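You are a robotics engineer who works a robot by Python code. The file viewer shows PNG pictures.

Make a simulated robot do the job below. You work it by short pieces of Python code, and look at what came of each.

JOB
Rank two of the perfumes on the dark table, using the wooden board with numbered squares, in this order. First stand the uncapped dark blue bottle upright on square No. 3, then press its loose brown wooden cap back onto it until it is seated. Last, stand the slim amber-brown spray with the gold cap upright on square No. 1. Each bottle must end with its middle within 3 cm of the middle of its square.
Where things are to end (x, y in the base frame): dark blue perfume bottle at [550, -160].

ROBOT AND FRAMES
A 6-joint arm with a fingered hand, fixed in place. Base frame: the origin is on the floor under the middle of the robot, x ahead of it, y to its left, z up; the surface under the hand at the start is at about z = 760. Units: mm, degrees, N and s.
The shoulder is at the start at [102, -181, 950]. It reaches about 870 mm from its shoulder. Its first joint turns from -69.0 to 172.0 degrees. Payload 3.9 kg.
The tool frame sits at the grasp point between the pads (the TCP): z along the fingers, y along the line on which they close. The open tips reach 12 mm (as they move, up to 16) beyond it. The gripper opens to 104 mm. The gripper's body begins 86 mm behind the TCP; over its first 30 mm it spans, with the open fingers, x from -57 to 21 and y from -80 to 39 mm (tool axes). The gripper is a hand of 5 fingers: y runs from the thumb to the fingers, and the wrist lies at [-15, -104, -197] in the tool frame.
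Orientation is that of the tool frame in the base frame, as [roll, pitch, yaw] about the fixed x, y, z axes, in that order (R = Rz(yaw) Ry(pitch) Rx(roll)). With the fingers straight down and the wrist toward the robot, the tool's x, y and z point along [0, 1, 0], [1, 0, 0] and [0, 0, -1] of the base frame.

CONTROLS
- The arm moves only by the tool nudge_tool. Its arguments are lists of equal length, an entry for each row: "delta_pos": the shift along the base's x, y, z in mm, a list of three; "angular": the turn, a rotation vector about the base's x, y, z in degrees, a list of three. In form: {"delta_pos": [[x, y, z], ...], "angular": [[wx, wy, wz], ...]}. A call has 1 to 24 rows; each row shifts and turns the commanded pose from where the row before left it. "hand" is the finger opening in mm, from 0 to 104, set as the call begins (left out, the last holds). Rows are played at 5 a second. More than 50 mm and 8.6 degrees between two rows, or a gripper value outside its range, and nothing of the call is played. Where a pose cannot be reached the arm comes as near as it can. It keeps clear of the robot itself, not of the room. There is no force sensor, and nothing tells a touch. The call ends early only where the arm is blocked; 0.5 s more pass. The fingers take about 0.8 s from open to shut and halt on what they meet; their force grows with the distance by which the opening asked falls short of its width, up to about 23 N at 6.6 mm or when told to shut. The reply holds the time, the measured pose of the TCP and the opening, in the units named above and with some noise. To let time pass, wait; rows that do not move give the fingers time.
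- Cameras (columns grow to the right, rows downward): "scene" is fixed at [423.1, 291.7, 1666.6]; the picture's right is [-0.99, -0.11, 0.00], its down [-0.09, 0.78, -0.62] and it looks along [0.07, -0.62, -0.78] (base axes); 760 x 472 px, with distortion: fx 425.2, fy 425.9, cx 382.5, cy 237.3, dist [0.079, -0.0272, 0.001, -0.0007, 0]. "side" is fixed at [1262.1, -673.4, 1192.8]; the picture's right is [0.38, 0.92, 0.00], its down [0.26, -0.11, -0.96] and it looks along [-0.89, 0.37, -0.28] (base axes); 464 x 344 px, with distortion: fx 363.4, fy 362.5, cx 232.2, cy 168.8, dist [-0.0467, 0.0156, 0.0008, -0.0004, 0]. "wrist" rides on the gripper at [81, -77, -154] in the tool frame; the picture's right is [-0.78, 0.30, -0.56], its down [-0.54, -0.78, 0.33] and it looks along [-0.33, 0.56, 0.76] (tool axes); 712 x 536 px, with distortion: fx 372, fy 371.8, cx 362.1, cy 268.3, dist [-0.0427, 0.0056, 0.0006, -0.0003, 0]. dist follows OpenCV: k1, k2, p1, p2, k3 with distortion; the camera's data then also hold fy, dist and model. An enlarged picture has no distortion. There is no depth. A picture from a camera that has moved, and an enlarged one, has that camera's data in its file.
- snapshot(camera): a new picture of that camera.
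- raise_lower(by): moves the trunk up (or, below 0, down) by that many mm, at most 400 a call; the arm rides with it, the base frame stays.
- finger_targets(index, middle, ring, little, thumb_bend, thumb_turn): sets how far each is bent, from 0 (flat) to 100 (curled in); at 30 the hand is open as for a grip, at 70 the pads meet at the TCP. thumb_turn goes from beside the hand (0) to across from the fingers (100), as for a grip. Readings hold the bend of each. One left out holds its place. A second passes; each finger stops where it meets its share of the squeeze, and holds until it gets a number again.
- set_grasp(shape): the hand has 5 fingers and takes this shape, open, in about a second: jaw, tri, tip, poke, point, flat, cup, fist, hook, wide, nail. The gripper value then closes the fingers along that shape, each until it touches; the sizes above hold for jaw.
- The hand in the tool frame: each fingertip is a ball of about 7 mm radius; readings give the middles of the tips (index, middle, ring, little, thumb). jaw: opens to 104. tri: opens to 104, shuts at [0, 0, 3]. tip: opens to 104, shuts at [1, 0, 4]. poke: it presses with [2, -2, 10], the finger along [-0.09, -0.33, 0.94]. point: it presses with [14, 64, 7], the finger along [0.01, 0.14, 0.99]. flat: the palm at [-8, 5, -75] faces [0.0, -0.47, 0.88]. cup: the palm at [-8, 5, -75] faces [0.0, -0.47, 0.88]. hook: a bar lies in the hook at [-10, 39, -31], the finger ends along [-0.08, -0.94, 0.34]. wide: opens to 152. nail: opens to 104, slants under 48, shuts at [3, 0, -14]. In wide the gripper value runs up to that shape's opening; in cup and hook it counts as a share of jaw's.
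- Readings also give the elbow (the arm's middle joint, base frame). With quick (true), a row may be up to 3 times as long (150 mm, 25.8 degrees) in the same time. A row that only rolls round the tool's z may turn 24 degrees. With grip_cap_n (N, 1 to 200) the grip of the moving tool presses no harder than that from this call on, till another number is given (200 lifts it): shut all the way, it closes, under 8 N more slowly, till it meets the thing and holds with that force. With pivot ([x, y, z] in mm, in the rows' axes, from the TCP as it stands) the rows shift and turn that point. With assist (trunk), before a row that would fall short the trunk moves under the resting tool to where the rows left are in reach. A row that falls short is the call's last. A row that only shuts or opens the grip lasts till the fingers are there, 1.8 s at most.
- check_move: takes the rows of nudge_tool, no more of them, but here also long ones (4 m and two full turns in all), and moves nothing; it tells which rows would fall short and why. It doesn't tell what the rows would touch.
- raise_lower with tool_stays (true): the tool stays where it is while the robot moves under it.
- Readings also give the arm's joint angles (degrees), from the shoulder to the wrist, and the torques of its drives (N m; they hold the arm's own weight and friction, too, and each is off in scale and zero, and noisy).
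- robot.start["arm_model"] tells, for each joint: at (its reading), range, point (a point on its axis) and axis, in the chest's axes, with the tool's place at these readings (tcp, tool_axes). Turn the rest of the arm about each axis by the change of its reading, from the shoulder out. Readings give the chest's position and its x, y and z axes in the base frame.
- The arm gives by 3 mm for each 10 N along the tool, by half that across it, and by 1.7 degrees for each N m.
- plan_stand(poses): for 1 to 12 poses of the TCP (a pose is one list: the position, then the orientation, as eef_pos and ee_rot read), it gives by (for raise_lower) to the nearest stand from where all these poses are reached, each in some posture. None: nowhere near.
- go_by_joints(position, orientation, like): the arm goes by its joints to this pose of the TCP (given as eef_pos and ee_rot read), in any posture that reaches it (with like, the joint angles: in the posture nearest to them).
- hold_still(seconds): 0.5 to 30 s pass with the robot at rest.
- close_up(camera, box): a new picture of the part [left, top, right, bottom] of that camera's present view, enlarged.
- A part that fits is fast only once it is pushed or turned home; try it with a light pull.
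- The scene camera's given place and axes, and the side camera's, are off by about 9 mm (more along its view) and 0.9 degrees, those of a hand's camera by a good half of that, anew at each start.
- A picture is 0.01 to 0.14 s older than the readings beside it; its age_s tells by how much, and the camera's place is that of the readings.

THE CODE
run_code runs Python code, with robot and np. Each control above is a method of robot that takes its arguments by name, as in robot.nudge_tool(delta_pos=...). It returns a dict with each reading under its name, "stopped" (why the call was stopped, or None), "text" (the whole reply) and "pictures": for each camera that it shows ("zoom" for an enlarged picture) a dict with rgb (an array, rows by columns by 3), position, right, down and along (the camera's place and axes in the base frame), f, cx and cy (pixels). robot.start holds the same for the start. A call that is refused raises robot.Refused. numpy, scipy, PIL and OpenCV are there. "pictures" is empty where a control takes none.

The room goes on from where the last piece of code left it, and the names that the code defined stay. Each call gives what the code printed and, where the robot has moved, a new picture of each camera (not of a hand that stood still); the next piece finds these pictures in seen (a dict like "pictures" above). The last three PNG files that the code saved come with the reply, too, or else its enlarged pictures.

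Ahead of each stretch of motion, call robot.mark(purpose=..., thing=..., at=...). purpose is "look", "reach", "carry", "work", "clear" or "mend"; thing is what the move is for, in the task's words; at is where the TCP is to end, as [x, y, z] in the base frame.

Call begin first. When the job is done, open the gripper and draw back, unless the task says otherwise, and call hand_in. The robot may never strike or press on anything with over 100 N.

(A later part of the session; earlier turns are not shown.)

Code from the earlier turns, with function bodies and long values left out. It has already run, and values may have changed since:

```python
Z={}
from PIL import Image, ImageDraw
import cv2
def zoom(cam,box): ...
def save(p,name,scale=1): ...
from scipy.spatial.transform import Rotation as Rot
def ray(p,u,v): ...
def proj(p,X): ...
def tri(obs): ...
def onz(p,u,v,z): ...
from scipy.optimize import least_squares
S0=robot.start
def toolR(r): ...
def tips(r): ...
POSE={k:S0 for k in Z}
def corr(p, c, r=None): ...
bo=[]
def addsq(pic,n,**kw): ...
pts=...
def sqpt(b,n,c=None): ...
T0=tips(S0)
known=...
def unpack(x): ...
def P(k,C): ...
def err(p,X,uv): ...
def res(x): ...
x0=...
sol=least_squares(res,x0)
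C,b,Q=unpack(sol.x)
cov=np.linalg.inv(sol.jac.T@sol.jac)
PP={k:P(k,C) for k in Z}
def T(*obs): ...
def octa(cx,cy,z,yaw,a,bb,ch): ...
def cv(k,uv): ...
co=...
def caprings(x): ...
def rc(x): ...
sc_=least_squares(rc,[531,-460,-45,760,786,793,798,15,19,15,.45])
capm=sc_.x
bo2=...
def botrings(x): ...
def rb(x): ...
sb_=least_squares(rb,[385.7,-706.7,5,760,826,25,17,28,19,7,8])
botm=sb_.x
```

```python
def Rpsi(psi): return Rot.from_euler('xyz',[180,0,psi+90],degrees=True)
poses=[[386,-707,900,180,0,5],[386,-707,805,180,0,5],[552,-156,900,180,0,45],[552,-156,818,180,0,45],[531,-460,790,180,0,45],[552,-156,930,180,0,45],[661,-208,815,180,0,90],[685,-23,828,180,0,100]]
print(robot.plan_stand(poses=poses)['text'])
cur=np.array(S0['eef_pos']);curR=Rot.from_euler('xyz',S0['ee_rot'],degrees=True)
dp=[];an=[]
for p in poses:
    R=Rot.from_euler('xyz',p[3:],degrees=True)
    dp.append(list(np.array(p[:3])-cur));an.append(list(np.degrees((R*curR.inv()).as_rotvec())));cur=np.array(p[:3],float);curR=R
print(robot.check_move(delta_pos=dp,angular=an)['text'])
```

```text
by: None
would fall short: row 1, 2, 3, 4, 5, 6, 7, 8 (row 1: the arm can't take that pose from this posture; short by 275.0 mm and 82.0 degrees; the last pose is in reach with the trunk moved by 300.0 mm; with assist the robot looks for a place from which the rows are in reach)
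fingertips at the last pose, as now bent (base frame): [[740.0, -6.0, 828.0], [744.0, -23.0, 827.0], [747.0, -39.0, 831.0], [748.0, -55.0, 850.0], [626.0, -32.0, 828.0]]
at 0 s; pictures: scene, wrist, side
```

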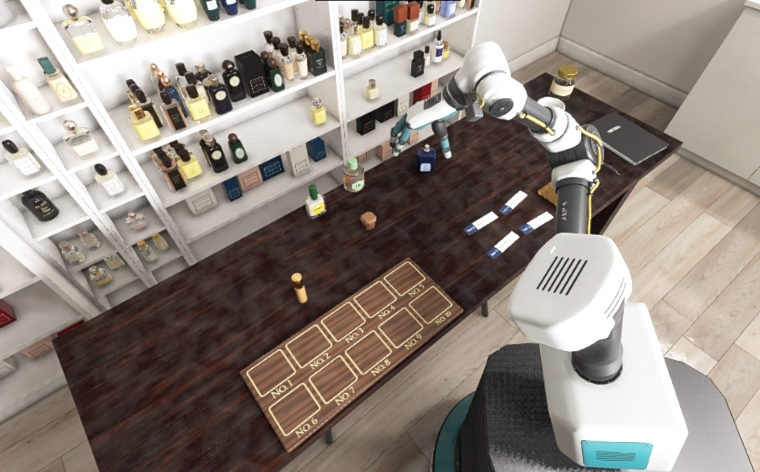

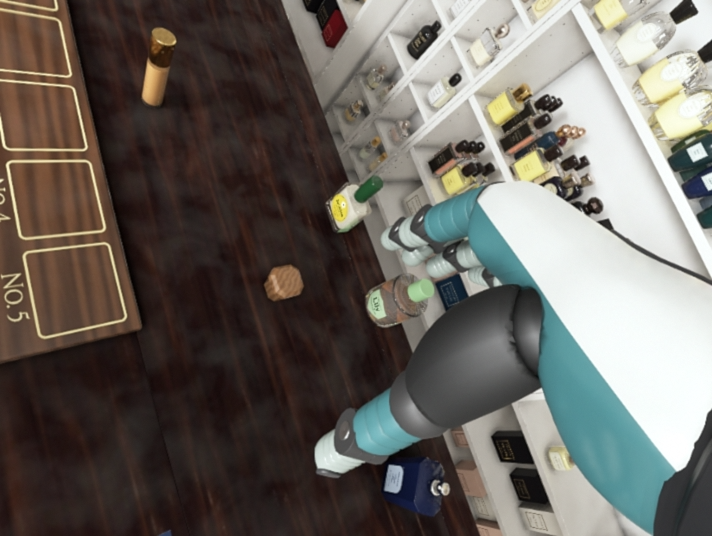

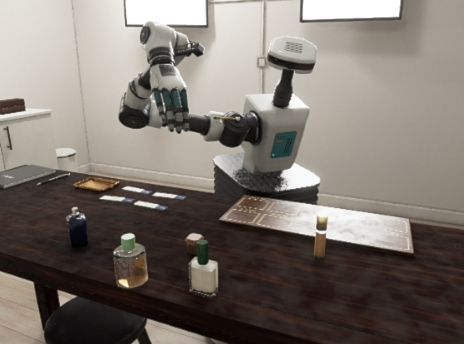

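```python
AM=S0['arm_model']
q0=np.array(AM['at']);rng=np.array(AM['range']);APt=np.array(AM['point']);AX=np.array(AM['axis'])
idx=[0,1,3,4,5,6]
def chest(r): return np.array(r['chest position']),np.array(r['chest axes']).T
def fk(q,ch,full=False):
    M=np.eye(3);t=np.zeros(3);js=[]
    for i in idx:
        js.append(M@APt[i]+t)
        R=Rot.from_rotvec(AX[i]/np.linalg.norm(AX[i])*np.radians(q[i]-q0[i])).as_matrix()
        t=t+M@(APt[i]-R@APt[i]);M=M@R
    p=M@np.array(AM['tcp'])+t;Rt=M@np.array(AM['tool_axes']).T
    cp,cR=ch
    if full: return cR@p+cp,cR@Rt,np.array(js)@cR.T+cp
    return cR@p+cp,cR@Rt
ch0=chest(S0)
print(fk(q0,ch0,True))
def ik(p,R,ch,qi):
    def f(x):
        q=np.zeros(7);q[idx]=x
        pp,RR=fk(q,ch)
        return np.r_[pp-p,np.degrees(Rot.from_matrix(RR@R.T).as_rotvec())*3]
    s=least_squares(f,np.clip(np.array(qi)[idx],rng[idx,0]+.01,rng[idx,1]-.01),bounds=(rng[idx,0],rng[idx,1]),max_nfev=60)
    q=np.zeros(7);q[idx]=s.x
    return q,np.linalg.norm(s.fun)
for name,p in (('bottle',[386,-707,805]),('sq3',[552,-156,818]),('cap',[531,-460,790]),('amber',[661,-208,815]),('sq1',[685,-23,828])):
    print(name)
    for psi in (-90,-60,-45,-30,-15,0,15,30,45,60,90):
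        q,e=ik(np.array(p,float),Rpsi(psi).as_matrix(),ch0,q0)
        print('  ',psi,np.round(q[idx]),round(e,1))
```

```text
(array([ 403.48, -452.86, 1041.18]), array([[-0.,  1.,  0.],
       [ 1.,  0., -0.],
       [-0.,  0., -1.]]), array([[ 102.59, -111.54,  950.55],
       [ 102.62, -181.24,  950.59],
       [  60.39, -500.29, 1033.25],
       [ 132.76, -489.46, 1103.5 ],
       [ 298.9 , -467.37, 1238.37],
       [ 332.  , -467.49, 1194.5 ]]))
bottle
   -90 [  34.   82.   84.   45. -105.   76.] 32.5
   -60 [ 38.  85.  76.  58. -93.  43.] 55.5
   -45 [ 39.  87.  70.  70. -87.  22.] 59.2
   -30 [ 39.  89.  63.  84. -83.   1.] 56.1
   -15 [ 36.  91.  57.  99. -81. -20.] 46.7
   0 [ 33.  94.  53. 111. -81. -39.] 33.1
   15 [ 30.  95.  50. 120. -83. -56.] 17.0
   30 [ 29.  96.  49. 124. -87. -69.] 0.2
   45 [  81.   73.   39.   72. -115.  -82.] 6.4
   60 [  69.   77.   46.   85. -115.  -90.] 24.8
   90 [  51.   84.   57.   99. -115. -112.] 55.2
sq3
   -90 [  4. 147. 144.  63. -35. 172.] 140.6
   -60 [  1. 147. 144.  41. -38. 166.] 103.5
   -45 [  1. 147. 143.  36. -36. 157.] 84.9
   -30 [  0. 147. 141.  31. -33. 149.] 66.5
   -15 [  61.  -23.  118.  -35. -115.   -4.] 21.3
   0 [  60.  -23.  122.  -28. -115.  -14.] 24.3
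   15 [  53.    7.  133.   30. -115.    8.] 49.3
   30 [  56.   15.  131.   47. -115.    5.] 37.7
   45 [  58.   18.  127.   59. -115.   -2.] 29.3
   60 [  60.   20.  123.   69. -115.  -11.] 26.3
   90 [  63.   24.  114.   87. -115.  -32.] 39.6
cap
   -90 [ -8. 143. 114.  92. -64. 135.] 0.0
   -60 [  46.   46.  118.   19. -115.   61.] 18.6
   -45 [  47.   48.  118.   25. -114.   51.] 0.0
   -30 [ 35.  69. 121.  47. -93.  54.] 0.0
   -15 [ 28.  83. 118.  62. -75.  45.] 7.3
   0 [ 28.  86. 114.  75. -67.  26.] 11.1
   15 [ 27.  90. 109.  90. -61.   4.] 8.1
   30 [ 32.  86. 104. 100. -66. -17.] 0.0
   45 [ 48.  71.  96.  96. -89. -32.] 0.0
   60 [  58.   61.   88.   94. -105.  -47.] 0.0
   90 [  62.   59.   84.   98. -115.  -71.] 27.2
amber
   -90 [ -7. 147. 126.  56. -30. 172.] 147.6
   -60 [ -9. 147. 124.  38. -29. 163.] 110.0
   -45 [ -9. 147. 122.  32. -26. 155.] 91.3
   -30 [-10. 147. 119.  26. -21. 148.] 73.3
   -15 [-11. 147. 115.  19. -13. 143.] 56.6
   0 [  72.   -4.   99.   -4. -113.   -1.] 0.0
   15 [  72.    1.   99.   11. -114.   -8.] 0.0
   30 [  73.    6.   98.   26. -115.  -15.] 0.8
   45 [  75.   10.   94.   39. -115.  -24.] 4.7
   60 [  76.   13.   89.   51. -115.  -34.] 12.3
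   90 [  78.   17.   81.   67. -115.  -56.] 43.6
sq1
   -90 [ -4. 147. 127.  52.  -7. 172.] 254.6
   -60 [ -5. 147. 125.  27.  -9. 172.] 220.7
   -45 [ -4. 147. 124.  15. -11. 172.] 205.4
   -30 [  87.  -23.   64.  -26. -109.   35.] 52.3
   -15 [  83.  -23.   73.  -20. -107.   20.] 42.7
   0 [  80.  -23.   79.  -15. -106.    7.] 29.8
   15 [  79.  -23.   82.   -9. -106.   -5.] 14.7
   30 [  79.  -23.   84.   -3. -107.  -16.] 0.0
   45 [  81.  -18.   82.   10. -110.  -25.] 0.0
   60 [  84.  -15.   77.   22. -113.  -35.] 0.0
   90 [  95.  -10.   53.   38. -115.  -59.] 10.3
at 0 s; pictures: none, as the robot has not moved
```

```python
import time
t=time.time()
def pose(p,R): return [float(v) for v in p]+[float(v) for v in R.as_euler('xyz',degrees=True)]
r=robot.plan_stand(poses=[pose([386,-707,805],Rpsi(-85))]);print({k:v for k,v in r.items() if k!='pictures'})
for name,p in (('bottle',[386,-707,805]),('sq3',[552,-156,818]),('sq3cap',[552,-156,880]),('cap',[531,-460,790]),('amber',[661,-208,815]),('sq1',[685,-23,828])):
    print(name,[(psi,robot.plan_stand(poses=[pose(p,Rpsi(psi))]).get('by')) for psi in (-85,-45,-20,5,25,45,70,95)])
print(time.time()-t)
```

```text
{'stopped': None, 'text': 'by: 200.0', 'by': 200.0}
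bottle [(-85, 200.0), (-45, 200.0), (-20, 200.0), (5, None), (25, None), (45, None), (70, None), (95, None)]
sq3 [(-85, 200.0), (-45, 100.0), (-20, None), (5, 100.0), (25, 100.0), (45, 0.0), (70, 100.0), (95, 200.0)]
sq3cap [(-85, 300.0), (-45, 200.0), (-20, None), (5, 100.0), (25, 100.0), (45, 100.0), (70, 100.0), (95, 200.0)]
cap [(-85, 0.0), (-45, 0.0), (-20, 0.0), (5, 100.0), (25, 0.0), (45, 0.0), (70, 0.0), (95, 0.0)]
amber [(-85, 100.0), (-45, 0.0), (-20, 0.0), (5, 0.0), (25, 0.0), (45, 0.0), (70, 0.0), (95, None)]
sq1 [(-85, None), (-45, 100.0), (-20, 0.0), (5, None), (25, 200.0), (45, 0.0), (70, 0.0), (95, 0.0)]
9.389005899429321
at 0 s; pictures: scene, wrist, side
```

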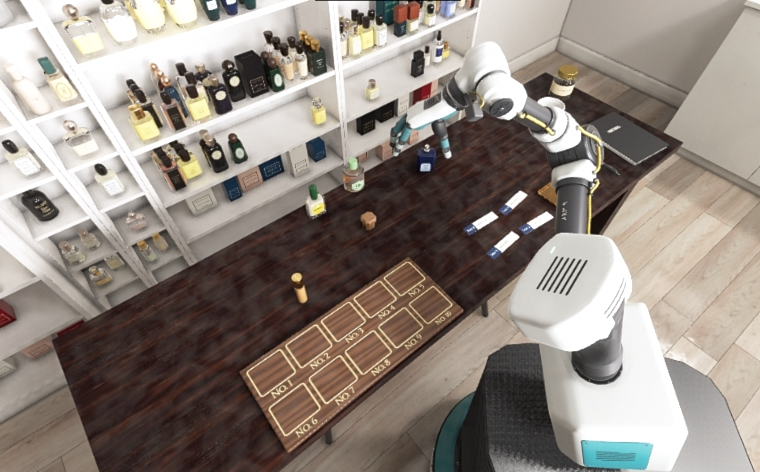

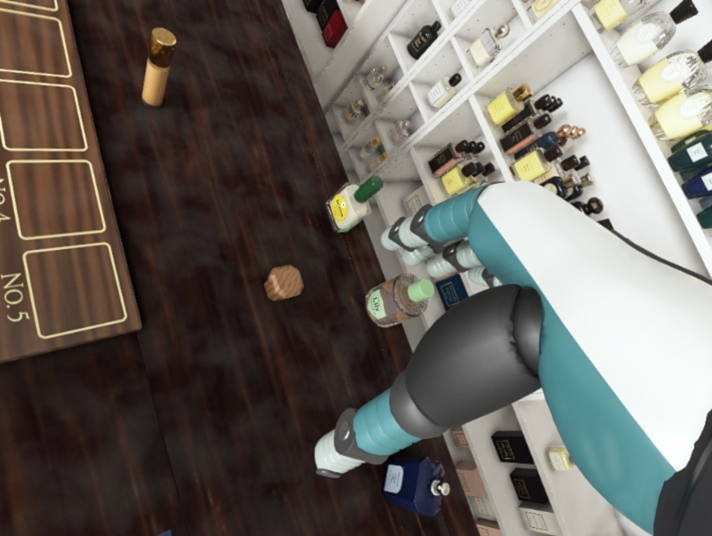

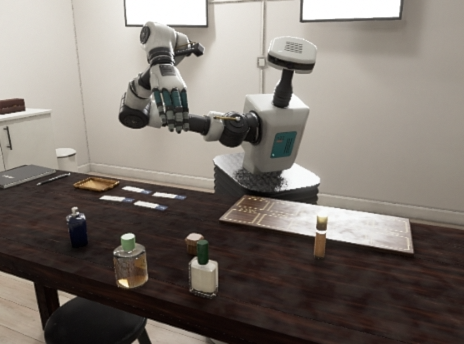

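```python
# fast FK
AXn=AX/np.maximum(np.linalg.norm(AX,axis=1,keepdims=True),1e-9)
KK=[np.array([[0,-a[2],a[1]],[a[2],0,-a[0]],[-a[1],a[0],0]]) for a in AXn]
TCPc=np.array(AM['tcp']);TAc=np.array(AM['tool_axes']).T
def fkJ(q,ch):
    M=np.eye(3);t=np.zeros(3);js=[];ax=[]
    for i in idx:
        js.append(M@APt[i]+t);ax.append(M@AXn[i])
        a=np.radians(q[i]-q0[i]);R=np.eye(3)+np.sin(a)*KK[i]+(1-np.cos(a))*KK[i]@KK[i]
        t=t+M@(APt[i]-R@APt[i]);M=M@R
    cp,cR=ch
    p=cR@(M@TCPc+t)+cp;Rt=cR@M@TAc
    js=np.array(js)@cR.T+cp;ax=np.array(ax)@cR.T
    J=np.r_[np.cross(ax,p-js).T,ax.T*200]
    return p,Rt,J,js
def ik2(p,R,ch,qi,n=60):
    q=np.array(qi,float)
    for _ in range(n):
        pp,RR,J,js=fkJ(q,ch)
        e=np.r_[p-pp,cv2.Rodrigues(R@RR.T)[0].ravel()*200]
        if np.linalg.norm(e)<.05:break
        d=np.degrees(np.linalg.solve(J.T@J+25*np.eye(6),J.T@e))
        d*=min(1,20/np.abs(d).max())
        q[idx]=np.clip(q[idx]+d,rng[idx,0],rng[idx,1])
    return q,np.linalg.norm(e),js
def chh(h,pitch=None):
    cp=ch0[0]+[0,0,h]
    if pitch is None: return cp,ch0[1]
    return cp,Rot.from_euler('y',pitch,degrees=True).as_matrix()
seeds=[q0,[30,70,0,80,40,-90,60],[40,20,0,110,10,-90,0],[10,100,0,100,80,-50,60]]
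def best(p,R,ch):
    o=[]
    for s in seeds:
        q,e,js=ik2(np.array(p,float),R,ch,s)
        if e<.5:o.append((np.min(np.minimum(q[idx]-rng[idx,0],rng[idx,1]-q[idx])),q,js))
    return max(o,key=lambda a:a[0]) if o else None
for h in (200,300):
  print('=====',h)
  for name,p,ps in (('bottle',[386,-707,805],(-85,5)),('bottle up',[386,-707,880],(-85,5)),('sq3',[552,-156,818],(-45,0,45)),('sq3cap',[552,-156,910],(-45,0,45)),('cap',[531,-460,790],(-45,45)),('amber',[661,-208,815],(0,20,45)),('sq1',[685,-23,828],(20,45))):
    for psi in ps:
        o=best(p,Rpsi(psi).as_matrix(),chh(h))
        print(name,psi,None if o is None else (round(o[0]),np.round(o[1][idx]),np.round(o[2][2])))
```

```text
===== 200
bottle -85 None
bottle 5 None
bottle up -85 None
bottle up 5 None
sq3 -45 None
sq3 0 (4, array([ 34., -19., 117., -17., -92.,  -9.]), array([204., -74., 853.]))
sq3 45 (11, array([  38.,    1.,  117.,   27., -104.,  -31.]), array([ 232., -187.,  844.]))
sq3cap -45 None
sq3cap 0 (2, array([  46.,  -21.,  121.,  -22., -108.,  -11.]), array([263., -63., 885.]))
sq3cap 45 None
cap -45 (30, array([ 25.,  37., 107.,   9., -85.,  52.]), array([ 152., -379.,  888.]))
cap 45 (41, array([ 31.,  58.,  89.,  84., -74., -47.]), array([ 163., -460.,  981.]))
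amber 0 (20, array([ 49.,  -3.,  94.,  -3., -86.,  -0.]), array([ 286., -162.,  874.]))
amber 20 (26, array([ 50.,   3.,  94.,  15., -89., -16.]), array([ 293., -197.,  878.]))
amber 45 (21, array([ 55.,   9.,  88.,  34., -94., -37.]), array([ 312., -231.,  898.]))
sq1 20 None
sq1 45 (5, array([ 60., -18.,  78.,   8., -89., -35.]), array([327., -80., 928.]))
===== 300
bottle -85 (52, array([  7.,  60.,  76.,  24., -63.,  89.]), array([  92., -468., 1083.]))
bottle 5 (47, array([ 16.,  69.,  49., 111., -50., -62.]), array([ 123., -490., 1130.]))
bottle up -85 None
bottle up 5 (8, array([-17.,  93.,  56., 156., -41., -71.]), array([ 137., -512., 1246.]))
sq3 -45 None
sq3 0 (8, array([ 25., -15., 107., -13., -74.,  -5.]), array([159., -93., 935.]))
sq3 45 (24, array([ 31.,   1., 106.,  26., -88., -39.]), array([ 192., -185.,  931.]))
sq3cap -45 None
sq3cap 0 (4, array([ 33., -19., 117., -17., -91.,  -8.]), array([199., -75., 951.]))
sq3cap 45 (12, array([  38.,    1.,  116.,   27., -103.,  -32.]), array([ 228., -187.,  943.]))
cap -45 (45, array([ 23.,  28.,  93.,   0., -70.,  50.]), array([ 143., -336.,  959.]))
cap 45 (43, array([ 33.,  46.,  75.,  76., -72., -60.]), array([ 181., -417., 1031.]))
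amber 0 (20, array([ 43.,  -3.,  84.,  -3., -69.,   0.]), array([ 257., -165.,  957.]))
amber 20 (25, array([ 45.,   2.,  83.,  15., -73., -20.]), array([ 266., -195.,  962.]))
amber 45 (30, array([ 51.,   7.,  76.,  33., -80., -45.]), array([ 293., -224.,  982.]))
sq1 20 (2, array([ 51., -21.,  70., -10., -66., -14.]), array([ 284.,  -60., 1000.]))
sq1 45 (7, array([ 56., -16.,  67.,  10., -74., -39.]), array([ 311.,  -91., 1008.]))
at 0 s; pictures: none, as the robot has not moved
```

```python
Rf=Rpsi(0)
def ps(p,R): return robot.plan_stand(poses=[pose(p,R)]).get('by')
def mymax(z,ch,y=-250):
    q=np.array([50,5,0,90,10,-90,0.])
    for x in range(620,1000,4):
        q,e,_=ik2(np.array([x,y,z],float),Rf.as_matrix(),ch,q)
        if e>.5 and x>700:return x
print('model h0',[ (z,mymax(z,ch0)) for z in (600,700,800,900)])
for z in (700,800,900,1000,1100,1200):
    print(z,[(x,ps([x,-250,z],Rf)) for x in range(740,921,20)])
```

```text
model h0 [(600, 824), (700, 840), (800, 844), (900, 828)]
700 [(740, 0.0), (760, 0.0), (780, 0.0), (800, 0.0), (820, None), (840, None), (860, None), (880, None), (900, None), (920, None)]
800 [(740, 0.0), (760, 0.0), (780, 0.0), (800, 0.0), (820, None), (840, None), (860, None), (880, None), (900, None), (920, None)]
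900 [(740, 0.0), (760, 0.0), (780, 0.0), (800, None), (820, None), (840, None), (860, None), (880, None), (900, None), (920, None)]
1000 [(740, 0.0), (760, 0.0), (780, None), (800, None), (820, None), (840, None), (860, None), (880, None), (900, None), (920, None)]
1100 [(740, None), (760, None), (780, None), (800, None), (820, None), (840, None), (860, None), (880, None), (900, None), (920, None)]
1200 [(740, None), (760, None), (780, None), (800, None), (820, None), (840, None), (860, None), (880, None), (900, None), (920, None)]
at 0 s; pictures: scene, wrist, side
```

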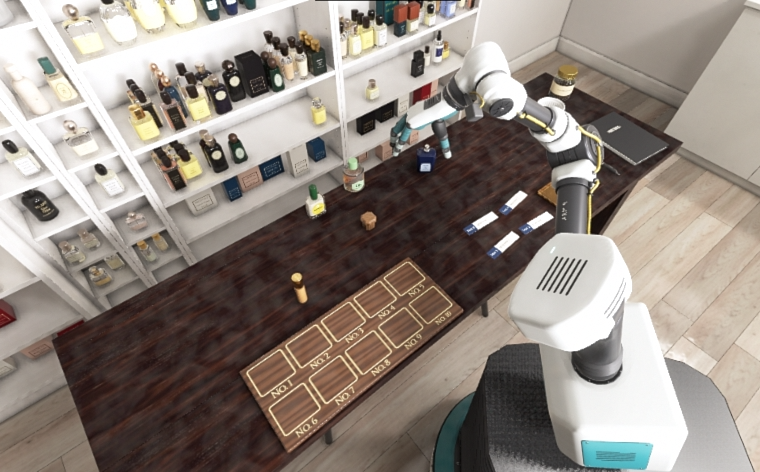

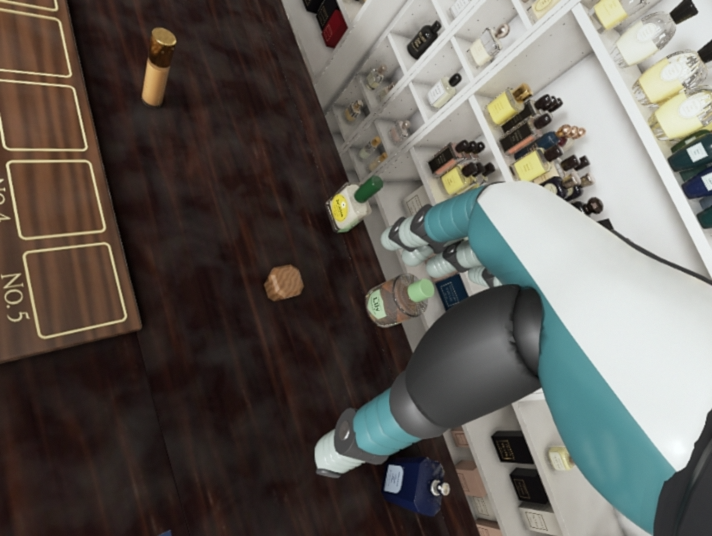

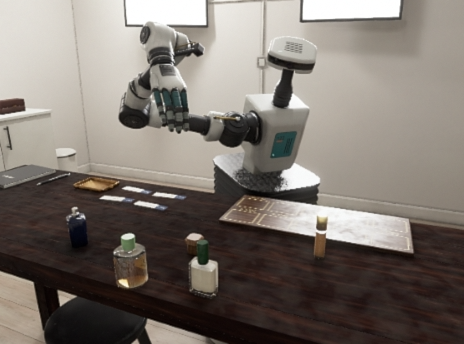

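```python
for z in (1000,1050,1100,1150,1200,1250,1300):
    print(z,[(x,ps([x,-250,z],Rf)) for x in range(560,781,20)])
```

```text
1000 [(560, 200.0), (580, 200.0), (600, 200.0), (620, 200.0), (640, 100.0), (660, 100.0), (680, 100.0), (700, 100.0), (720, 0.0), (740, 0.0), (760, 0.0), (780, None)]
1050 [(560, 300.0), (580, 200.0), (600, 200.0), (620, 200.0), (640, 200.0), (660, 100.0), (680, 100.0), (700, 100.0), (720, 100.0), (740, 100.0), (760, None), (780, None)]
1100 [(560, 300.0), (580, 300.0), (600, 300.0), (620, 200.0), (640, 200.0), (660, 200.0), (680, 100.0), (700, 100.0), (720, 100.0), (740, None), (760, None), (780, None)]
1150 [(560, 300.0), (580, 300.0), (600, 300.0), (620, 300.0), (640, 300.0), (660, 300.0), (680, 200.0), (700, 200.0), (720, 200.0), (740, None), (760, None), (780, None)]
1200 [(560, None), (580, None), (600, 300.0), (620, 300.0), (640, 300.0), (660, 300.0), (680, 300.0), (700, 300.0), (720, None), (740, None), (760, None), (780, None)]
1250 [(560, None), (580, None), (600, None), (620, 300.0), (640, 300.0), (660, 300.0), (680, 300.0), (700, 300.0), (720, None), (740, None), (760, None), (780, None)]
1300 [(560, None), (580, None), (600, None), (620, 300.0), (640, 300.0), (660, 300.0), (680, 300.0), (700, None), (720, None), (740, None), (760, None), (780, None)]
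at 0 s; pictures: scene, wrist, side
```

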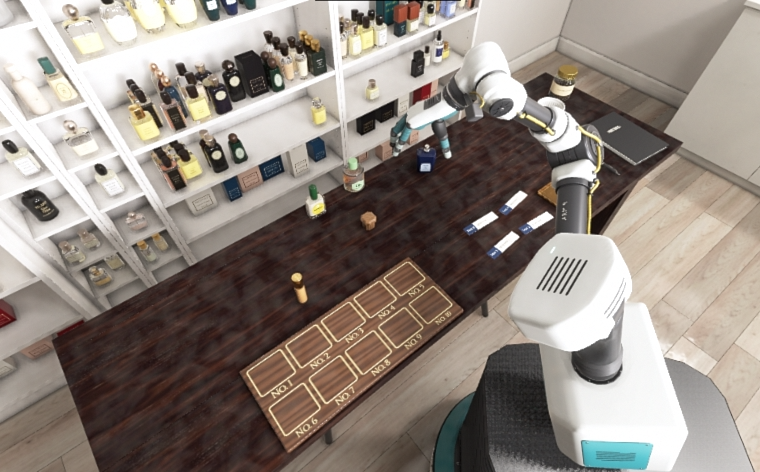

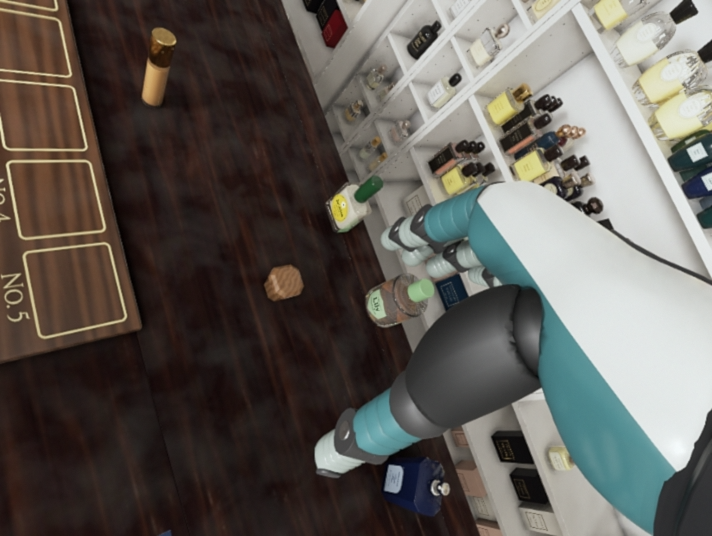

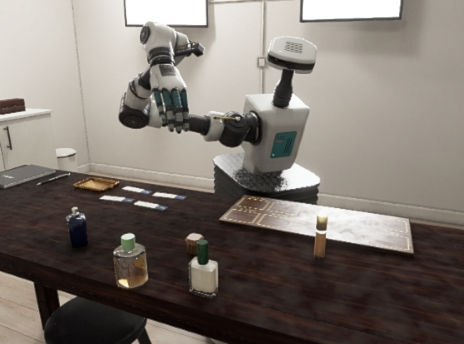

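```python
def chm(h,dx=0):
    pitch=20.75*(1-h/373)
    R=Rot.from_euler('y',pitch,degrees=True).as_matrix()
    sh=np.array([102.6+np.interp(h,[0,100,200,300,373],[0,-33,-55,-75,-88])+dx,-181.2,950.6+h])
    return sh-R@APt[1],R
def Rg(psi,roll=0,tilt=0):
    return Rpsi(psi)*Rot.from_euler('y',roll,degrees=True)*Rot.from_euler('x',tilt,degrees=True)
def qual(p,R,ch):
    o=None
    for s in seeds[1:]:
        q,e,js=ik2(np.array(p,float),R.as_matrix(),ch,s,40)
        if e<.5:
            J=fkJ(q,ch)[2];sv=np.linalg.svd(J)[1][-1]
            m=np.min(np.minimum(q[idx]-rng[idx,0],rng[idx,1]-q[idx]))
            if o is None or min(m,sv/2)>min(o[0],o[1]/2):o=(m,sv,q,js)
    return o
def fmt(o): return '  --   ' if o is None else '%3d/%3d'%(o[0],o[1])
for h in (0,100,150,200,250,300):
    ch=chm(h);print('== h',h)
    for psi in (-85,5):
        print(' bottle',psi,[ (roll,fmt(qual([386,-707,808],Rg(psi,roll),ch)),fmt(qual([386,-707,860],Rg(psi,roll),ch))) for roll in (-30,-15,0,15,30)])
    print(' sq3',[(psi,fmt(qual([552,-156,820],Rg(psi),ch)),fmt(qual([552,-156,915],Rg(psi),ch))) for psi in (-45,-20,0,20,45)])
    print(' cap',[(psi,fmt(qual([531,-460,790],Rg(psi),ch))) for psi in (-45,0,45)],'amber',[(psi,fmt(qual([661,-208,815],Rg(psi),ch)),fmt(qual([685,-23,828],Rg(psi),ch))) for psi in (20,45,60)])
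```

```text
== h 0
 bottle -85 [(-30, ' 22/ 40', ' 19/ 44'), (-15, '  --   ', '  --   '), (0, '  --   ', '  --   '), (15, '  --   ', '  --   '), (30, '  --   ', '  --   ')]
 bottle 5 [(-30, '  --   ', '  --   '), (-15, '  --   ', '  --   '), (0, '  --   ', '  --   '), (15, '  --   ', '  8/  8'), (30, '  --   ', '  --   ')]
 sq3 [(-45, '  --   ', '  --   '), (-20, '  --   ', '  --   '), (0, '  --   ', '  --   '), (20, '  --   ', '  --   '), (45, '  --   ', '  --   ')]
 cap [(-45, ' 21/ 42'), (0, '  --   '), (45, ' 26/ 35')] amber [(20, '  0/ 84', '  --   '), (45, '  --   ', '  4/100'), (60, '  --   ', '  1/ 98')]
== h 100
 bottle -85 [(-30, ' 26/ 47', ' 27/ 48'), (-15, ' 39/ 32', ' 30/ 28'), (0, '  --   ', '  --   '), (15, '  --   ', '  --   '), (30, '  --   ', '  --   ')]
 bottle 5 [(-30, '  --   ', '  --   '), (-15, '  --   ', '  --   '), (0, '  --   ', '  --   '), (15, ' 27/ 11', ' 22/ 11'), (30, '  --   ', '  --   ')]
 sq3 [(-45, '  --   ', '  --   '), (-20, '  --   ', '  --   '), (0, '  4/ 75', '  --   '), (20, '  2/ 67', '  --   '), (45, '  --   ', '  --   ')]
 cap [(-45, ' 25/ 67'), (0, ' 35/ 40'), (45, ' 27/ 53')] amber [(20, ' 16/102', '  0/103'), (45, ' 12/ 99', '  6/ 96'), (60, '  8/ 85', '  9/ 83')]
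== h 150
 bottle -85 [(-30, ' 17/ 50', ' 23/ 46'), (-15, ' 18/ 42', ' 13/ 36'), (0, '  --   ', '  --   '), (15, '  --   ', '  --   '), (30, '  --   ', '  --   ')]
 bottle 5 [(-30, '  --   ', '  --   '), (-15, '  --   ', '  --   '), (0, '  --   ', '  --   '), (15, '  --   ', ' 24/  8'), (30, '  --   ', '  --   ')]
 sq3 [(-45, '  --   ', '  --   '), (-20, '  --   ', '  --   '), (0, '  6/ 82', '  2/ 75'), (20, ' 11/ 76', '  --   '), (45, '  6/ 76', '  --   ')]
 cap [(-45, ' 22/ 74'), (0, ' 41/ 57'), (45, ' 28/ 59')] amber [(20, ' 24/109', '  1/101'), (45, ' 19/ 95', '  7/ 89'), (60, ' 15/ 78', ' 10/ 74')]
== h 200
 bottle -85 [(-30, ' 25/ 43', ' 18/ 48'), (-15, ' 25/ 51', ' 18/ 46'), (0, ' 29/ 40', ' 42/  0'), (15, '  --   ', '  --   '), (30, '  --   ', '  --   ')]
 bottle 5 [(-30, '  --   ', '  --   '), (-15, '  --   ', '  --   '), (0, ' 56/ 22', ' 31/  5'), (15, '  --   ', '  --   '), (30, '  --   ', '  --   ')]
 sq3 [(-45, '  --   ', '  --   '), (-20, '  1/ 94', '  0/ 88'), (0, '  7/ 90', '  6/ 81'), (20, ' 15/ 86', '  5/ 74'), (45, ' 14/ 87', '  1/ 75')]
 cap [(-45, ' 30/ 88'), (0, ' 46/ 74'), (45, ' 30/ 61')] amber [(20, ' 25/108', '  2/ 94'), (45, ' 27/ 85', '  8/ 78'), (60, ' 23/ 65', ' 11/ 58')]
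== h 250
 bottle -85 [(-30, ' 21/ 22', ' 27/ 39'), (-15, ' 33/ 52', ' 25/ 52'), (0, ' 41/ 54', ' 23/ 45'), (15, ' 58/ 41', '  --   '), (30, ' 36/ 19', '  --   ')]
 bottle 5 [(-30, ' 39/ 14', '  --   '), (-15, ' 55/ 29', '  --   '), (0, ' 45/ 25', ' 54/ 24'), (15, '  --   ', '  --   '), (30, '  --   ', '  --   ')]
 sq3 [(-45, '  0/102', '  --   '), (-20, '  4/ 97', '  1/ 93'), (0, '  9/ 97', '  7/ 88'), (20, ' 16/ 96', ' 14/ 83'), (45, ' 22/ 97', '  9/ 84')]
 cap [(-45, ' 39/ 99'), (0, ' 50/ 86'), (45, ' 34/ 57')] amber [(20, ' 24/ 98', '  4/ 81'), (45, ' 29/ 70', '  9/ 59'), (60, ' 30/ 44', ' 12/ 29')]
== h 300
 bottle -85 [(-30, '  --   ', '  9/  7'), (-15, ' 34/ 38', ' 34/ 49'), (0, ' 48/ 59', ' 40/ 55'), (15, ' 62/ 63', ' 58/ 46'), (30, ' 55/ 51', ' 41/ 29')]
 bottle 5 [(-30, ' 58/ 37', ' 44/ 22'), (-15, ' 58/ 39', ' 59/ 33'), (0, '  --   ', ' 42/ 23'), (15, '  --   ', '  --   '), (30, '  --   ', '  --   ')]
 sq3 [(-45, '  3/ 98', '  0/105'), (-20, '  6/ 95', '  3/ 98'), (0, ' 11/ 99', '  9/ 95'), (20, ' 16/102', ' 15/ 93'), (45, ' 23/104', ' 16/ 94')]
 cap [(-45, ' 44/101'), (0, ' 55/ 81'), (45, ' 38/ 40')] amber [(20, ' 24/ 81', '  6/ 57'), (45, ' 28/ 44', ' 10/ 17'), (60, '  --   ', '  --   ')]
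at 0 s; pictures: none, as the robot has not moved
```

```python
def simpath(PR,chs,qi):
    q=np.array(qi,float);out=[]
    for (p,R),ch in zip(PR,chs):
        q,e,js=ik2(np.array(p,float),R.as_matrix(),ch,q)
        sv=np.linalg.svd(fkJ(q,ch)[2])[1][-1]
        out.append((q.copy(),e,sv,js))
    return out
def show(out,step=1):
    for i,(q,e,sv,js) in enumerate(out):
        if i%step==0 or i==len(out)-1: print(i,np.round(q[idx]),'err %.1f sv %.0f'%(e,sv),'elbow',np.round(js[2]))
hs=np.arange(0,271,30)
p0=np.array(S0['eef_pos'])
o=simpath([(p0,Rpsi(0))]*len(hs),[chm(h) for h in hs],q0);show(o)
print('ride')
o2=simpath([(p0+[0,0,h],Rpsi(0)) for h in hs],[chm(h) for h in hs],q0);show(o2,3)
ts=np.linspace(0,1,13)
print('on to bottle')
show(simpath([(p0+(np.array([386,-707,880])-p0)*t,Rpsi(-85*t)) for t in ts],[chm(270)]*13,o[-1][0]))
```

```text
0 [ 71.  98. 114. 103. -99.  24.] err 0.0 sv 9 elbow [  85. -508. 1005.]
1 [ 65.  98. 117. 101. -95.  27.] err 25.6 sv 9 elbow [ 161. -506.  976.]
2 [ 61.  95. 120.  97. -95.  29.] err 42.7 sv 4 elbow [ 165. -503.  993.]
3 [ 55.  92. 120.  95. -95.  29.] err 43.8 sv 1 elbow [ 162. -500. 1008.]
4 [ 48.  88. 123.  87. -91.  32.] err 62.5 sv 1 elbow [  54. -495. 1179.]
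5 [ 42.  84. 127.  83. -89.  34.] err 86.0 sv 5 elbow [  62. -503. 1185.]
6 [ 37.  80. 128.  80. -89.  34.] err 97.1 sv 8 elbow [  66. -507. 1192.]
7 [ 32.  77. 129.  77. -89.  33.] err 103.8 sv 12 elbow [  68. -510. 1199.]
8 [ 27.  73. 128.  75. -89.  31.] err 106.4 sv 15 elbow [  67. -512. 1206.]
9 [ 22.  70. 126.  71. -89.  28.] err 97.3 sv 20 elbow [  64. -512. 1212.]
ride
0 [ 71.  98. 114. 103. -99.  24.] err 0.0 sv 9 elbow [  85. -508. 1005.]
3 [ 49. 116. 109. 113. -78.  18.] err 0.0 sv 35 elbow [  20. -479. 1179.]
6 [ 35. 123. 106. 119. -70.  15.] err 0.0 sv 43 elbow [   4. -459. 1306.]
9 [ 24. 128. 103. 124. -64.  11.] err 0.0 sv 46 elbow [  -3. -442. 1423.]
on to bottle
0 [ 22.  70. 126.  71. -89.  28.] err 97.2 sv 20 elbow [  64. -512. 1212.]
1 [ 19.  69. 126.  68. -89.  33.] err 115.3 sv 19 elbow [  64. -512. 1209.]
2 [ 17.  68. 126.  65. -89.  38.] err 129.9 sv 19 elbow [  63. -512. 1205.]
3 [ 14.  68. 124.  62. -89.  43.] err 140.1 sv 20 elbow [  62. -512. 1202.]
4 [ 12.  67. 122.  58. -89.  47.] err 144.7 sv 21 elbow [  61. -512. 1198.]
5 [ 10.  66. 120.  54. -88.  52.] err 143.0 sv 21 elbow [  59. -512. 1196.]
6 [  7.  66. 116.  50. -86.  57.] err 132.4 sv 23 elbow [  58. -512. 1195.]
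7 [  5.  66. 111.  45. -84.  62.] err 113.0 sv 24 elbow [  56. -512. 1194.]
8 [  4.  66. 106.  41. -82.  67.] err 86.2 sv 26 elbow [  55. -512. 1192.]
9 [  3.  66.  99.  37. -80.  71.] err 54.6 sv 28 elbow [  54. -512. 1192.]
10 [-27.  94.  94.  49. -56.  99.] err 14.4 sv 26 elbow [  44. -508. 1162.]
11 [-32.  97.  89.  51. -53. 106.] err 0.0 sv 33 elbow [  83. -509. 1237.]
12 [-45. 107.  83.  61. -45. 115.] err 0.0 sv 47 elbow [ 128. -497. 1261.]
at 0 s; pictures: none, as the robot has not moved
```

```python
cands=[]
for x,y,z in ((386,-707,910),(420,-680,920),(450,-660,920),(450,-620,930),(480,-620,930)):
  for psi in (-85,-65):
    for roll in (0,-15,-25,-35):
        R=Rg(psi,roll)
        q,e,_=ik2(np.array([x,y,z],float),R.as_matrix(),chm(0),[40,50,0,80,20,-100,60])
        if e>.5: continue
        o=simpath([((x,y,z),R)]*len(hs),[chm(h) for h in hs],q)
        if max(a[1] for a in o)<.5:
            m=min(np.min(np.minimum(a[0][idx]-rng[idx,0],rng[idx,1]-a[0][idx])) for a in o)
            print((x,y,z),psi,roll,'minsv %.0f margin %.0f'%(min(a[2] for a in o),m),np.round(o[0][0][idx]),np.round(o[-1][0][idx]))
print(Rg(-85,-25).as_matrix())
```

```text
(386, -707, 910) -85 -15 minsv 28 margin 12 [  28.  101.   87.   61. -103.   69.] [-52. 121.  76.  82. -52. 100.]
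(386, -707, 910) -85 -35 minsv 33 margin 1 [  83.   50.   58.  -30. -114.   12.] [ 55.  38.  31. -25. -88.  43.]
(386, -707, 910) -65 -25 minsv 0 margin 7 [  41.   88.   90.   42. -108.   41.] [ 27.  50.  69.   4. -87.  39.]
(420, -680, 920) -85 -35 minsv 27 margin 1 [  89.   44.   53.  -37. -114.   12.] [ 61.  34.  25. -30. -88.  45.]
(420, -680, 920) -65 -15 minsv 18 margin 16 [ 35.  97.  93.  58. -99.  55.] [-44. 116.  85.  66. -48.  94.]
(420, -680, 920) -65 -35 minsv 56 margin 0 [  76.   50.   75.  -19. -115.    2.] [ 41.  39.  57. -17. -89.  30.]
(450, -660, 920) -85 0 minsv 35 margin 19 [ 26. 106.  94.  70. -93.  86.] [-47. 121.  84.  73. -46. 118.]
(450, -660, 920) -65 -35 minsv 60 margin 2 [  81.   44.   70.  -26. -113.    1.] [ 47.  34.  51. -23. -88.  30.]
(450, -620, 930) -85 0 minsv 35 margin 18 [ 28. 108. 101.  72. -97.  92.] [-41. 120.  93.  68. -53. 124.]
(480, -620, 930) -65 0 minsv 33 margin 24 [ 30. 107.  99.  72. -85.  73.] [-42. 118.  90.  61. -41. 109.]
(480, -620, 930) -65 -35 minsv 62 margin 1 [  86.   36.   68.  -34. -114.    0.] [ 51.  29.  50. -29. -91.  30.]
[[ 0.9   0.09 -0.42]
 [ 0.08 -1.   -0.04]
 [-0.42  0.   -0.91]]
at 0 s; pictures: none, as the robot has not moved
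```

```python
from scipy.spatial.transform import Slerp
def lin(wps,n=6):
    o=[]
    for (p,R),(p2,R2) in zip(wps[:-1],wps[1:]):
        sl=Slerp([0,1],Rot.concatenate([R,R2]))
        for t in np.linspace(0,1,n,endpoint=False):o.append((np.array(p)+(np.array(p2)-np.array(p))*t,sl(t)))
    o.append((np.array(wps[-1][0],float),wps[-1][1]));return o
def summ(o):
    return 'maxerr %.1f minsv %.0f margin %.0f'%(max(a[1] for a in o),min(a[2] for a in o),min(np.min(np.minimum(a[0][idx]-rng[idx,0],rng[idx,1]-a[0][idx])) for a in o))
for h in (240,270,300):
  for dx in (-15,0,15):
    for roll in (0,-10):
        ch=chm(h,dx)
        w=[((386,-707,808),Rg(-85,roll)),((386,-707,885),Rg(-85,roll))]
        PR=lin(w);o=simpath(PR,[ch]*len(PR),[20,55,0,70,10,-70,70])
        w=[((386,-707,808),Rg(-85,roll)),((390,-700,855),Rg(-83,roll)),((490,-430,880),Rg(-30,roll)),((552,-156,850),Rg(20,roll)),((552,-156,820),Rg(20,roll))]
        PR=lin(w);o2=simpath(PR,[ch]*len(PR),o[0][0])
        print(h,dx,roll,np.round(o[0][0][idx]),np.round(o[-1][0][idx]),summ(o),'| carry',summ(o2))
```

```text
240 -15 0 [ 19.  52.  68.  16. -75.  73.] [ 17.  61.  78.  25. -84.  75.] maxerr 0.0 minsv 39 margin 31 | carry maxerr 0.0 minsv 44 margin 16
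240 -15 -10 [ 31.  46.  57.   4. -80.  62.] [ 32.  52.  67.   9. -91.  60.] maxerr 0.0 minsv 50 margin 24 | carry maxerr 0.0 minsv 53 margin 10
240 0 0 [ 13.  56.  72.  20. -75.  77.] [  8.  68.  82.  32. -81.  81.] maxerr 0.0 minsv 28 margin 34 | carry maxerr 0.0 minsv 31 margin 16
240 0 -10 [ 26.  48.  62.   8. -82.  64.] [ 26.  55.  72.  14. -92.  63.] maxerr 0.0 minsv 46 margin 23 | carry maxerr 0.0 minsv 50 margin 9
240 15 0 [  6.  60.  76.  24. -74.  81.] [-13.  85.  87.  47. -69.  97.] maxerr 2.5 minsv 4 margin 40 | carry maxerr 107.9 minsv 2 margin 0
240 15 -10 [ 20.  51.  67.  12. -82.  67.] [ 19.  60.  76.  20. -91.  68.] maxerr 0.0 minsv 39 margin 24 | carry maxerr 0.0 minsv 44 margin 8
270 -15 0 [ 21.  48.  61.  11. -71.  71.] [ 18.  56.  73.  19. -81.  73.] maxerr 0.0 minsv 48 margin 34 | carry maxerr 0.0 minsv 54 margin 16
270 -15 -10 [ 32.  43.  49.   0. -75.  62.] [ 31.  48.  62.   6. -87.  60.] maxerr 0.0 minsv 50 margin 28 | carry maxerr 0.0 minsv 50 margin 10
270 0 0 [ 15.  51.  66.  15. -71.  74.] [ 11.  61.  77.  24. -80.  77.] maxerr 0.0 minsv 42 margin 35 | carry maxerr 0.0 minsv 49 margin 16
270 0 -10 [ 27.  45.  55.   4. -77.  64.] [ 26.  51.  67.  10. -88.  63.] maxerr 0.0 minsv 51 margin 27 | carry maxerr 0.0 minsv 54 margin 10
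270 15 0 [ 10.  54.  70.  18. -71.  77.] [  3.  67.  81.  31. -77.  83.] maxerr 0.0 minsv 32 margin 38 | carry maxerr 0.0 minsv 38 margin 16
270 15 -10 [ 22.  47.  60.   7. -78.  66.] [ 20.  55.  72.  15. -88.  66.] maxerr 0.0 minsv 47 margin 27 | carry maxerr 0.0 minsv 53 margin 9
300 -15 0 [ 23.  44.  53.   7. -65.  70.] [ 20.  52.  67.  15. -77.  71.] maxerr 0.0 minsv 55 margin 38 | carry maxerr 0.0 minsv 57 margin 17
300 -15 -10 [ 35.  39.  39.  -4. -68.  62.] [ 32.  45.  56.   2. -82.  60.] maxerr 0.0 minsv 41 margin 33 | carry maxerr 0.0 minsv 41 margin 11
300 0 0 [ 18.  46.  58.  10. -66.  72.] [ 14.  55.  72.  19. -77.  74.] maxerr 0.0 minsv 51 margin 38 | carry maxerr 0.0 minsv 58 margin 17
300 0 -10 [ 30.  41.  46.  -1. -70.  64.] [ 26.  48.  61.   6. -83.  62.] maxerr 0.0 minsv 48 margin 32 | carry maxerr 0.0 minsv 48 margin 11
300 15 0 [ 13.  48.  62.  13. -67.  75.] [  7.  59.  76.  23. -76.  79.] maxerr 0.0 minsv 46 margin 39 | carry maxerr 0.0 minsv 54 margin 16
300 15 -10 [ 24.  43.  51.   3. -72.  65.] [ 21.  51.  66.  10. -84.  65.] maxerr 0.0 minsv 53 margin 31 | carry maxerr 0.0 minsv 53 margin 10
at 0 s; pictures: none, as the robot has not moved
```

```python
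hs=np.arange(0,281,40)
out=[]
for x,y,z in ((386,-707,900),(400,-690,900),(420,-680,900),(440,-660,900),(460,-640,910),(480,-620,930)):
  for psi in (-85,-70,-55,-40):
    for roll in (-10,-20,-25,-30):
        R=Rg(psi,roll);ok=True;ms=[]
        for dx in (0,10):
            q,e,_=ik2(np.array([x,y,z],float),R.as_matrix(),chm(0),[60,50,0,70,0,-100,20])
            if e>.5 or q[1]>85: ok=False;break
            o=simpath([((x,y,z),R)]*len(hs),[chm(h,dx*min(1,h/100)) for h in hs],q)
            if max(a[1] for a in o)>.5: ok=False;break
            ms.append((min(a[2] for a in o),min(np.min(np.minimum(a[0][idx]-rng[idx,0],rng[idx,1]-a[0][idx])) for a in o)))
        if ok and np.min(ms,0)[0]>25 and np.min(ms,0)[1]>2: print((x,y,z),psi,roll,np.round(np.min(ms,0)),np.round(o[0][0][idx]),np.round(o[-1][0][idx]))
```

```text
at 0 s; pictures: none, as the robot has not moved
```

```python
robot.mark(purpose='reach',thing='dark blue perfume bottle',at=[386,-707,808])
r=robot.raise_lower(by=280);print(r['text'])
r=robot.set_grasp(shape='tri');print(r['text'])
ch=chest(r);qn=np.array(r['joint angles'])
print(fkJ(qn,ch)[0],fkJ(qn,ch)[3])
```

```text
time_s: 4.1
eef_pos: [403.6, -457.0, 1317.1]
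ee_rot: [-179.7, 0.0, 90.1]
finger_gap: 103.9
shape: jaw
bend: [30.0, 30.0, 30.0, 30.0, 30.0, 97.0]
fingertips: [[6.3, 57.9, 2.2], [-10.4, 58.4, 3.2], [-27.8, 58.9, 0.3], [-42.8, 57.3, -19.2], [-0.1, -58.4, 2.9]]
joint angles: [17.6, 126.0, 0.0, 105.5, 119.9, -61.0, 14.2]
joint torques: [6.25, 12.44, 0.0, -4.37, -0.96, 0.64, 0.1]
elbow: [-6.0, -450.1, 1455.3]
trunk travel left (down, up): [-364.0, 93.0]
chest position: [-23.2, -6.5, 1257.8]
chest axes: [[0.9997, 0.0001, -0.0254], [0.0, 1.0, 0.0039], [0.0254, -0.0039, 0.9997]]
time_s: 5.0
eef_pos: [403.4, -458.2, 1318.0]
ee_rot: [-179.8, 0.0, 90.0]
finger_gap: 102.0
shape: tri
bend: [31.0, 30.0, 93.0, 92.0, 30.0, 97.0]
fingertips: [[9.1, 58.3, 3.1], [-9.1, 59.0, 3.9], [-25.1, -6.7, -52.1], [-37.0, -9.1, -55.4], [-0.1, -58.4, 2.9]]
joint angles: [17.7, 126.0, 0.0, 105.5, 119.9, -61.0, 14.2]
joint torques: [6.24, 12.37, 0.02, -4.86, -0.95, 0.75, 0.0]
elbow: [-6.0, -450.1, 1455.3]
trunk travel left (down, up): [-364.0, 93.0]
chest position: [-23.6, -6.3, 1257.8]
chest axes: [[0.9997, 0.0001, -0.025], [0.0, 1.0, 0.0038], [0.025, -0.0038, 0.9997]]
[ 400.24 -454.91 1319.43] [[  14.11 -114.1  1257.35]
 [  14.05 -183.8  1257.37]
 [ -12.53 -451.44 1452.49]
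 [  84.29 -453.9  1482.67]
 [ 296.1  -469.49 1516.86]
 [ 329.1  -469.6  1472.91]]
at 5 s; pictures: scene, wrist, side
```

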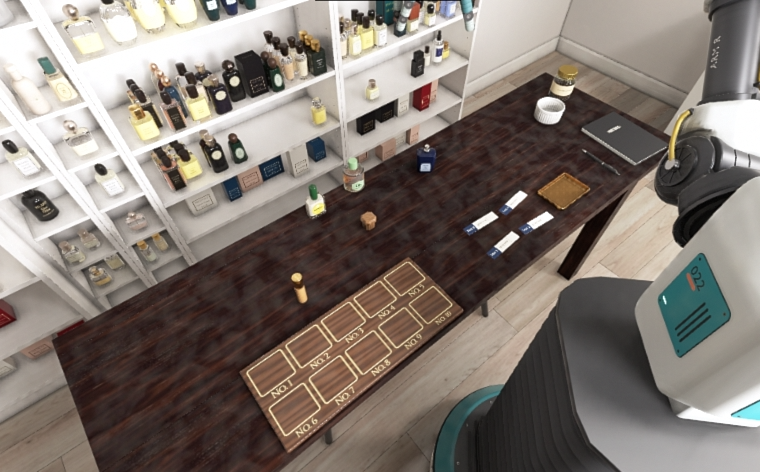

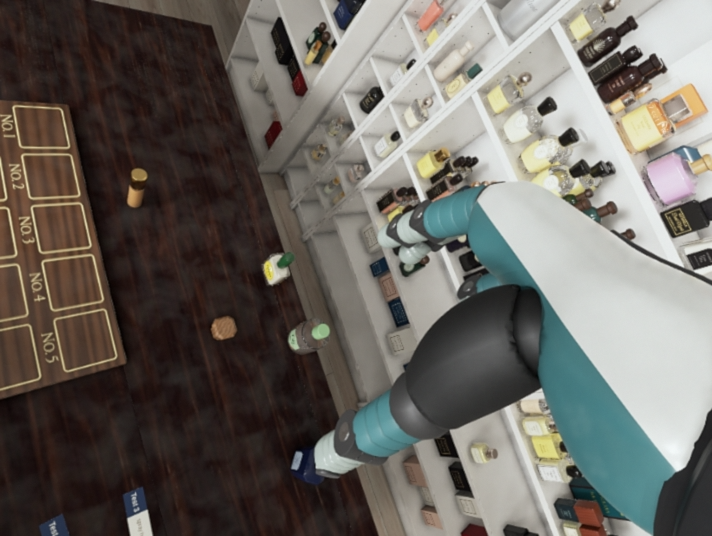

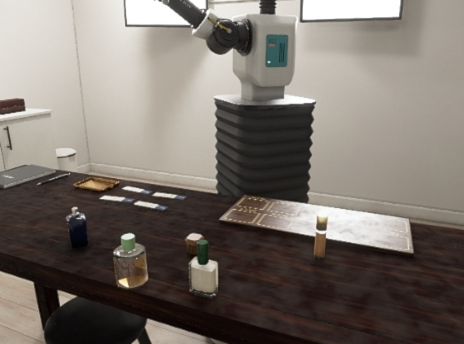

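```python
W1=seen['wrist'];R1=r
ch1=ch
PRE=np.array([385.6,-706.8,900])
qp,e,_=ik2(PRE,Rg(-85).as_matrix(),ch,[14,55,0,72,19,-77,74]);print(qp,e)
for t in np.linspace(0,1,11):
    q=qn+(qp-qn)*t;p,R,J,js=fkJ(q,ch)
    print('%.1f'%t,np.round(p),'f=%.0f'%((p[0]-p[1])/2**.5),'z-axis',R[:,2],'elbow',np.round(js[2]),'wrist',np.round(js[4]))
w=[((386,-707,900),Rg(-85)),((386,-707,808),Rg(-85)),((390,-700,855),Rg(-83)),((490,-430,880),Rg(-30)),((552,-156,850),Rg(20)),((552,-156,820),Rg(20)),((552,-156,910),Rg(20)),((531,-460,860),Rg(45)),((531,-460,790),Rg(45)),((552,-156,920),Rg(20)),((661,-208,900),Rg(25)),((661,-208,815),Rg(25)),((685,-23,860),Rg(30)),((685,-23,828),Rg(30))]
PR=lin(w,4);o=simpath(PR,[ch]*len(PR),qp);show(o,4);print(summ(o))
# shelf front
print(onz(corr(seen['scene'],C['s']),300,212,760),onz(corr(seen['scene'],C['s']),500,97,760),onz(corr(seen['scene'],C['s']),54,338,760))
```

```text
[ 15.68  53.04   0.    69.56  15.89 -78.74  71.74] 0.0023776648361349285
0.0 [ 400. -455. 1319.] f=605 z-axis [-0. -0. -1.] elbow [ -13. -451. 1452.] wrist [ 296. -469. 1517.]
0.1 [ 415. -501. 1307.] f=648 z-axis [ 0.04  0.01 -1.  ] elbow [  -2. -474. 1418.] wrist [ 302. -505. 1500.]
0.2 [ 427. -546. 1286.] f=688 z-axis [ 0.07  0.03 -1.  ] elbow [   9. -492. 1382.] wrist [ 308. -539. 1475.]
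0.3 [ 435. -590. 1257.] f=724 z-axis [ 0.1   0.04 -0.99] elbow [  20. -505. 1343.] wrist [ 313. -569. 1444.]
0.4 [ 438. -630. 1221.] f=755 z-axis [ 0.12  0.05 -0.99] elbow [  32. -512. 1303.] wrist [ 319. -595. 1407.]
0.5 [ 438. -664. 1176.] f=779 z-axis [ 0.13  0.05 -0.99] elbow [  43. -515. 1263.] wrist [ 325. -615. 1364.]
0.6 [ 434. -691. 1126.] f=795 z-axis [ 0.13  0.05 -0.99] elbow [  54. -512. 1222.] wrist [ 332. -629. 1316.]
0.7 [ 426. -709. 1071.] f=803 z-axis [ 0.12  0.05 -0.99] elbow [  65. -503. 1182.] wrist [ 339. -635. 1264.]
0.8 [ 415. -718. 1014.] f=801 z-axis [ 0.09  0.04 -1.  ] elbow [  75. -490. 1143.] wrist [ 346. -634. 1209.]
0.9 [ 401. -718.  956.] f=791 z-axis [ 0.05  0.02 -1.  ] elbow [  84. -471. 1106.] wrist [ 354. -623. 1153.]
1.0 [ 386. -707.  900.] f=772 z-axis [ 0.  0. -1.] elbow [  92. -448. 1072.] wrist [ 362. -604. 1097.]
0 [ 16.  53.  69.  16. -79.  72.] err 0.0 sv 53 elbow [  93. -448. 1072.]
4 [ 20.  44.  53.   6. -65.  71.] err 0.0 sv 57 elbow [ 119. -412. 1040.]
8 [ 16.  48.  64.  12. -72.  70.] err 0.0 sv 60 elbow [  99. -431. 1052.]
12 [ 13.  29. 100.   9. -79.  33.] err 0.0 sv 86 elbow [ 100. -342.  978.]
16 [ 23.  -6.  92.   6. -79. -19.] err 0.0 sv 103 elbow [ 165. -147.  964.]
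20 [ 22.  -6.  88.   6. -74. -20.] err 0.0 sv 104 elbow [ 158. -149.  960.]
24 [ 27.  -7.  98.   5. -89. -18.] err 0.0 sv 98 elbow [ 184. -144.  975.]
28 [ 38.  37.  58.  62. -83. -63.] err 0.0 sv 51 elbow [ 197. -382. 1063.]
32 [ 44.  33.  38.  59. -75. -76.] err 0.0 sv 26 elbow [ 224. -362. 1072.]
36 [ 28.  -7.  99.   5. -90. -17.] err 0.0 sv 97 elbow [ 188. -143.  977.]
40 [ 47.   2.  62.  18. -75. -26.] err 0.0 sv 84 elbow [ 271. -199. 1048.]
44 [ 46.   2.  48.  20. -60. -31.] err 0.0 sv 61 elbow [ 269. -198. 1045.]
48 [ 57. -15.  34.   4. -55. -22.] err 0.0 sv 41 elbow [ 294.  -99. 1100.]
52 [ 61. -14.  19.   7. -45. -23.] err 0.0 sv 13 elbow [ 307. -102. 1123.]
maxerr 0.0 minsv 13 margin 8
[ 731.77 -488.21  760.  ] [  128.67 -1116.61   760.  ] [1184.11  -60.84  760.  ]
at 5 s; pictures: none, as the robot has not moved
```

```python
robot.mark(purpose='reach',thing='dark blue perfume bottle',at=[386,-707,812])
r=robot.go_by_joints(position=[385.6,-706.8,895],orientation=[180,0,5],like=[float(v) for v in qp]);print(r['text'])
R2=r
```

```text
time_s: 9.3
eef_pos: [385.0, -706.0, 894.8]
ee_rot: [-179.8, 0.2, 5.0]
finger_gap: 102.0
shape: tri
bend: [31.0, 30.0, 95.0, 96.0, 30.0, 97.0]
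fingertips: [[9.1, 58.3, 3.1], [-9.1, 59.0, 3.9], [-25.6, -6.9, -55.5], [-37.0, -7.7, -62.0], [0.0, -60.1, 2.0]]
joint angles: [14.6, 53.3, 0.0, 70.2, 16.1, -78.6, 72.5]
joint torques: [8.79, 16.3, 0.16, 4.34, -1.23, 0.17, 0.09]
elbow: [89.7, -447.7, 1071.7]
trunk travel left (down, up): [-364.0, 93.0]
chest position: [-22.7, -5.2, 1260.2]
chest axes: [[0.9997, 0.0001, -0.0248], [0.0, 1.0, 0.0044], [0.0248, -0.0044, 0.9997]]
at 9 s; pictures: scene, wrist, side
```

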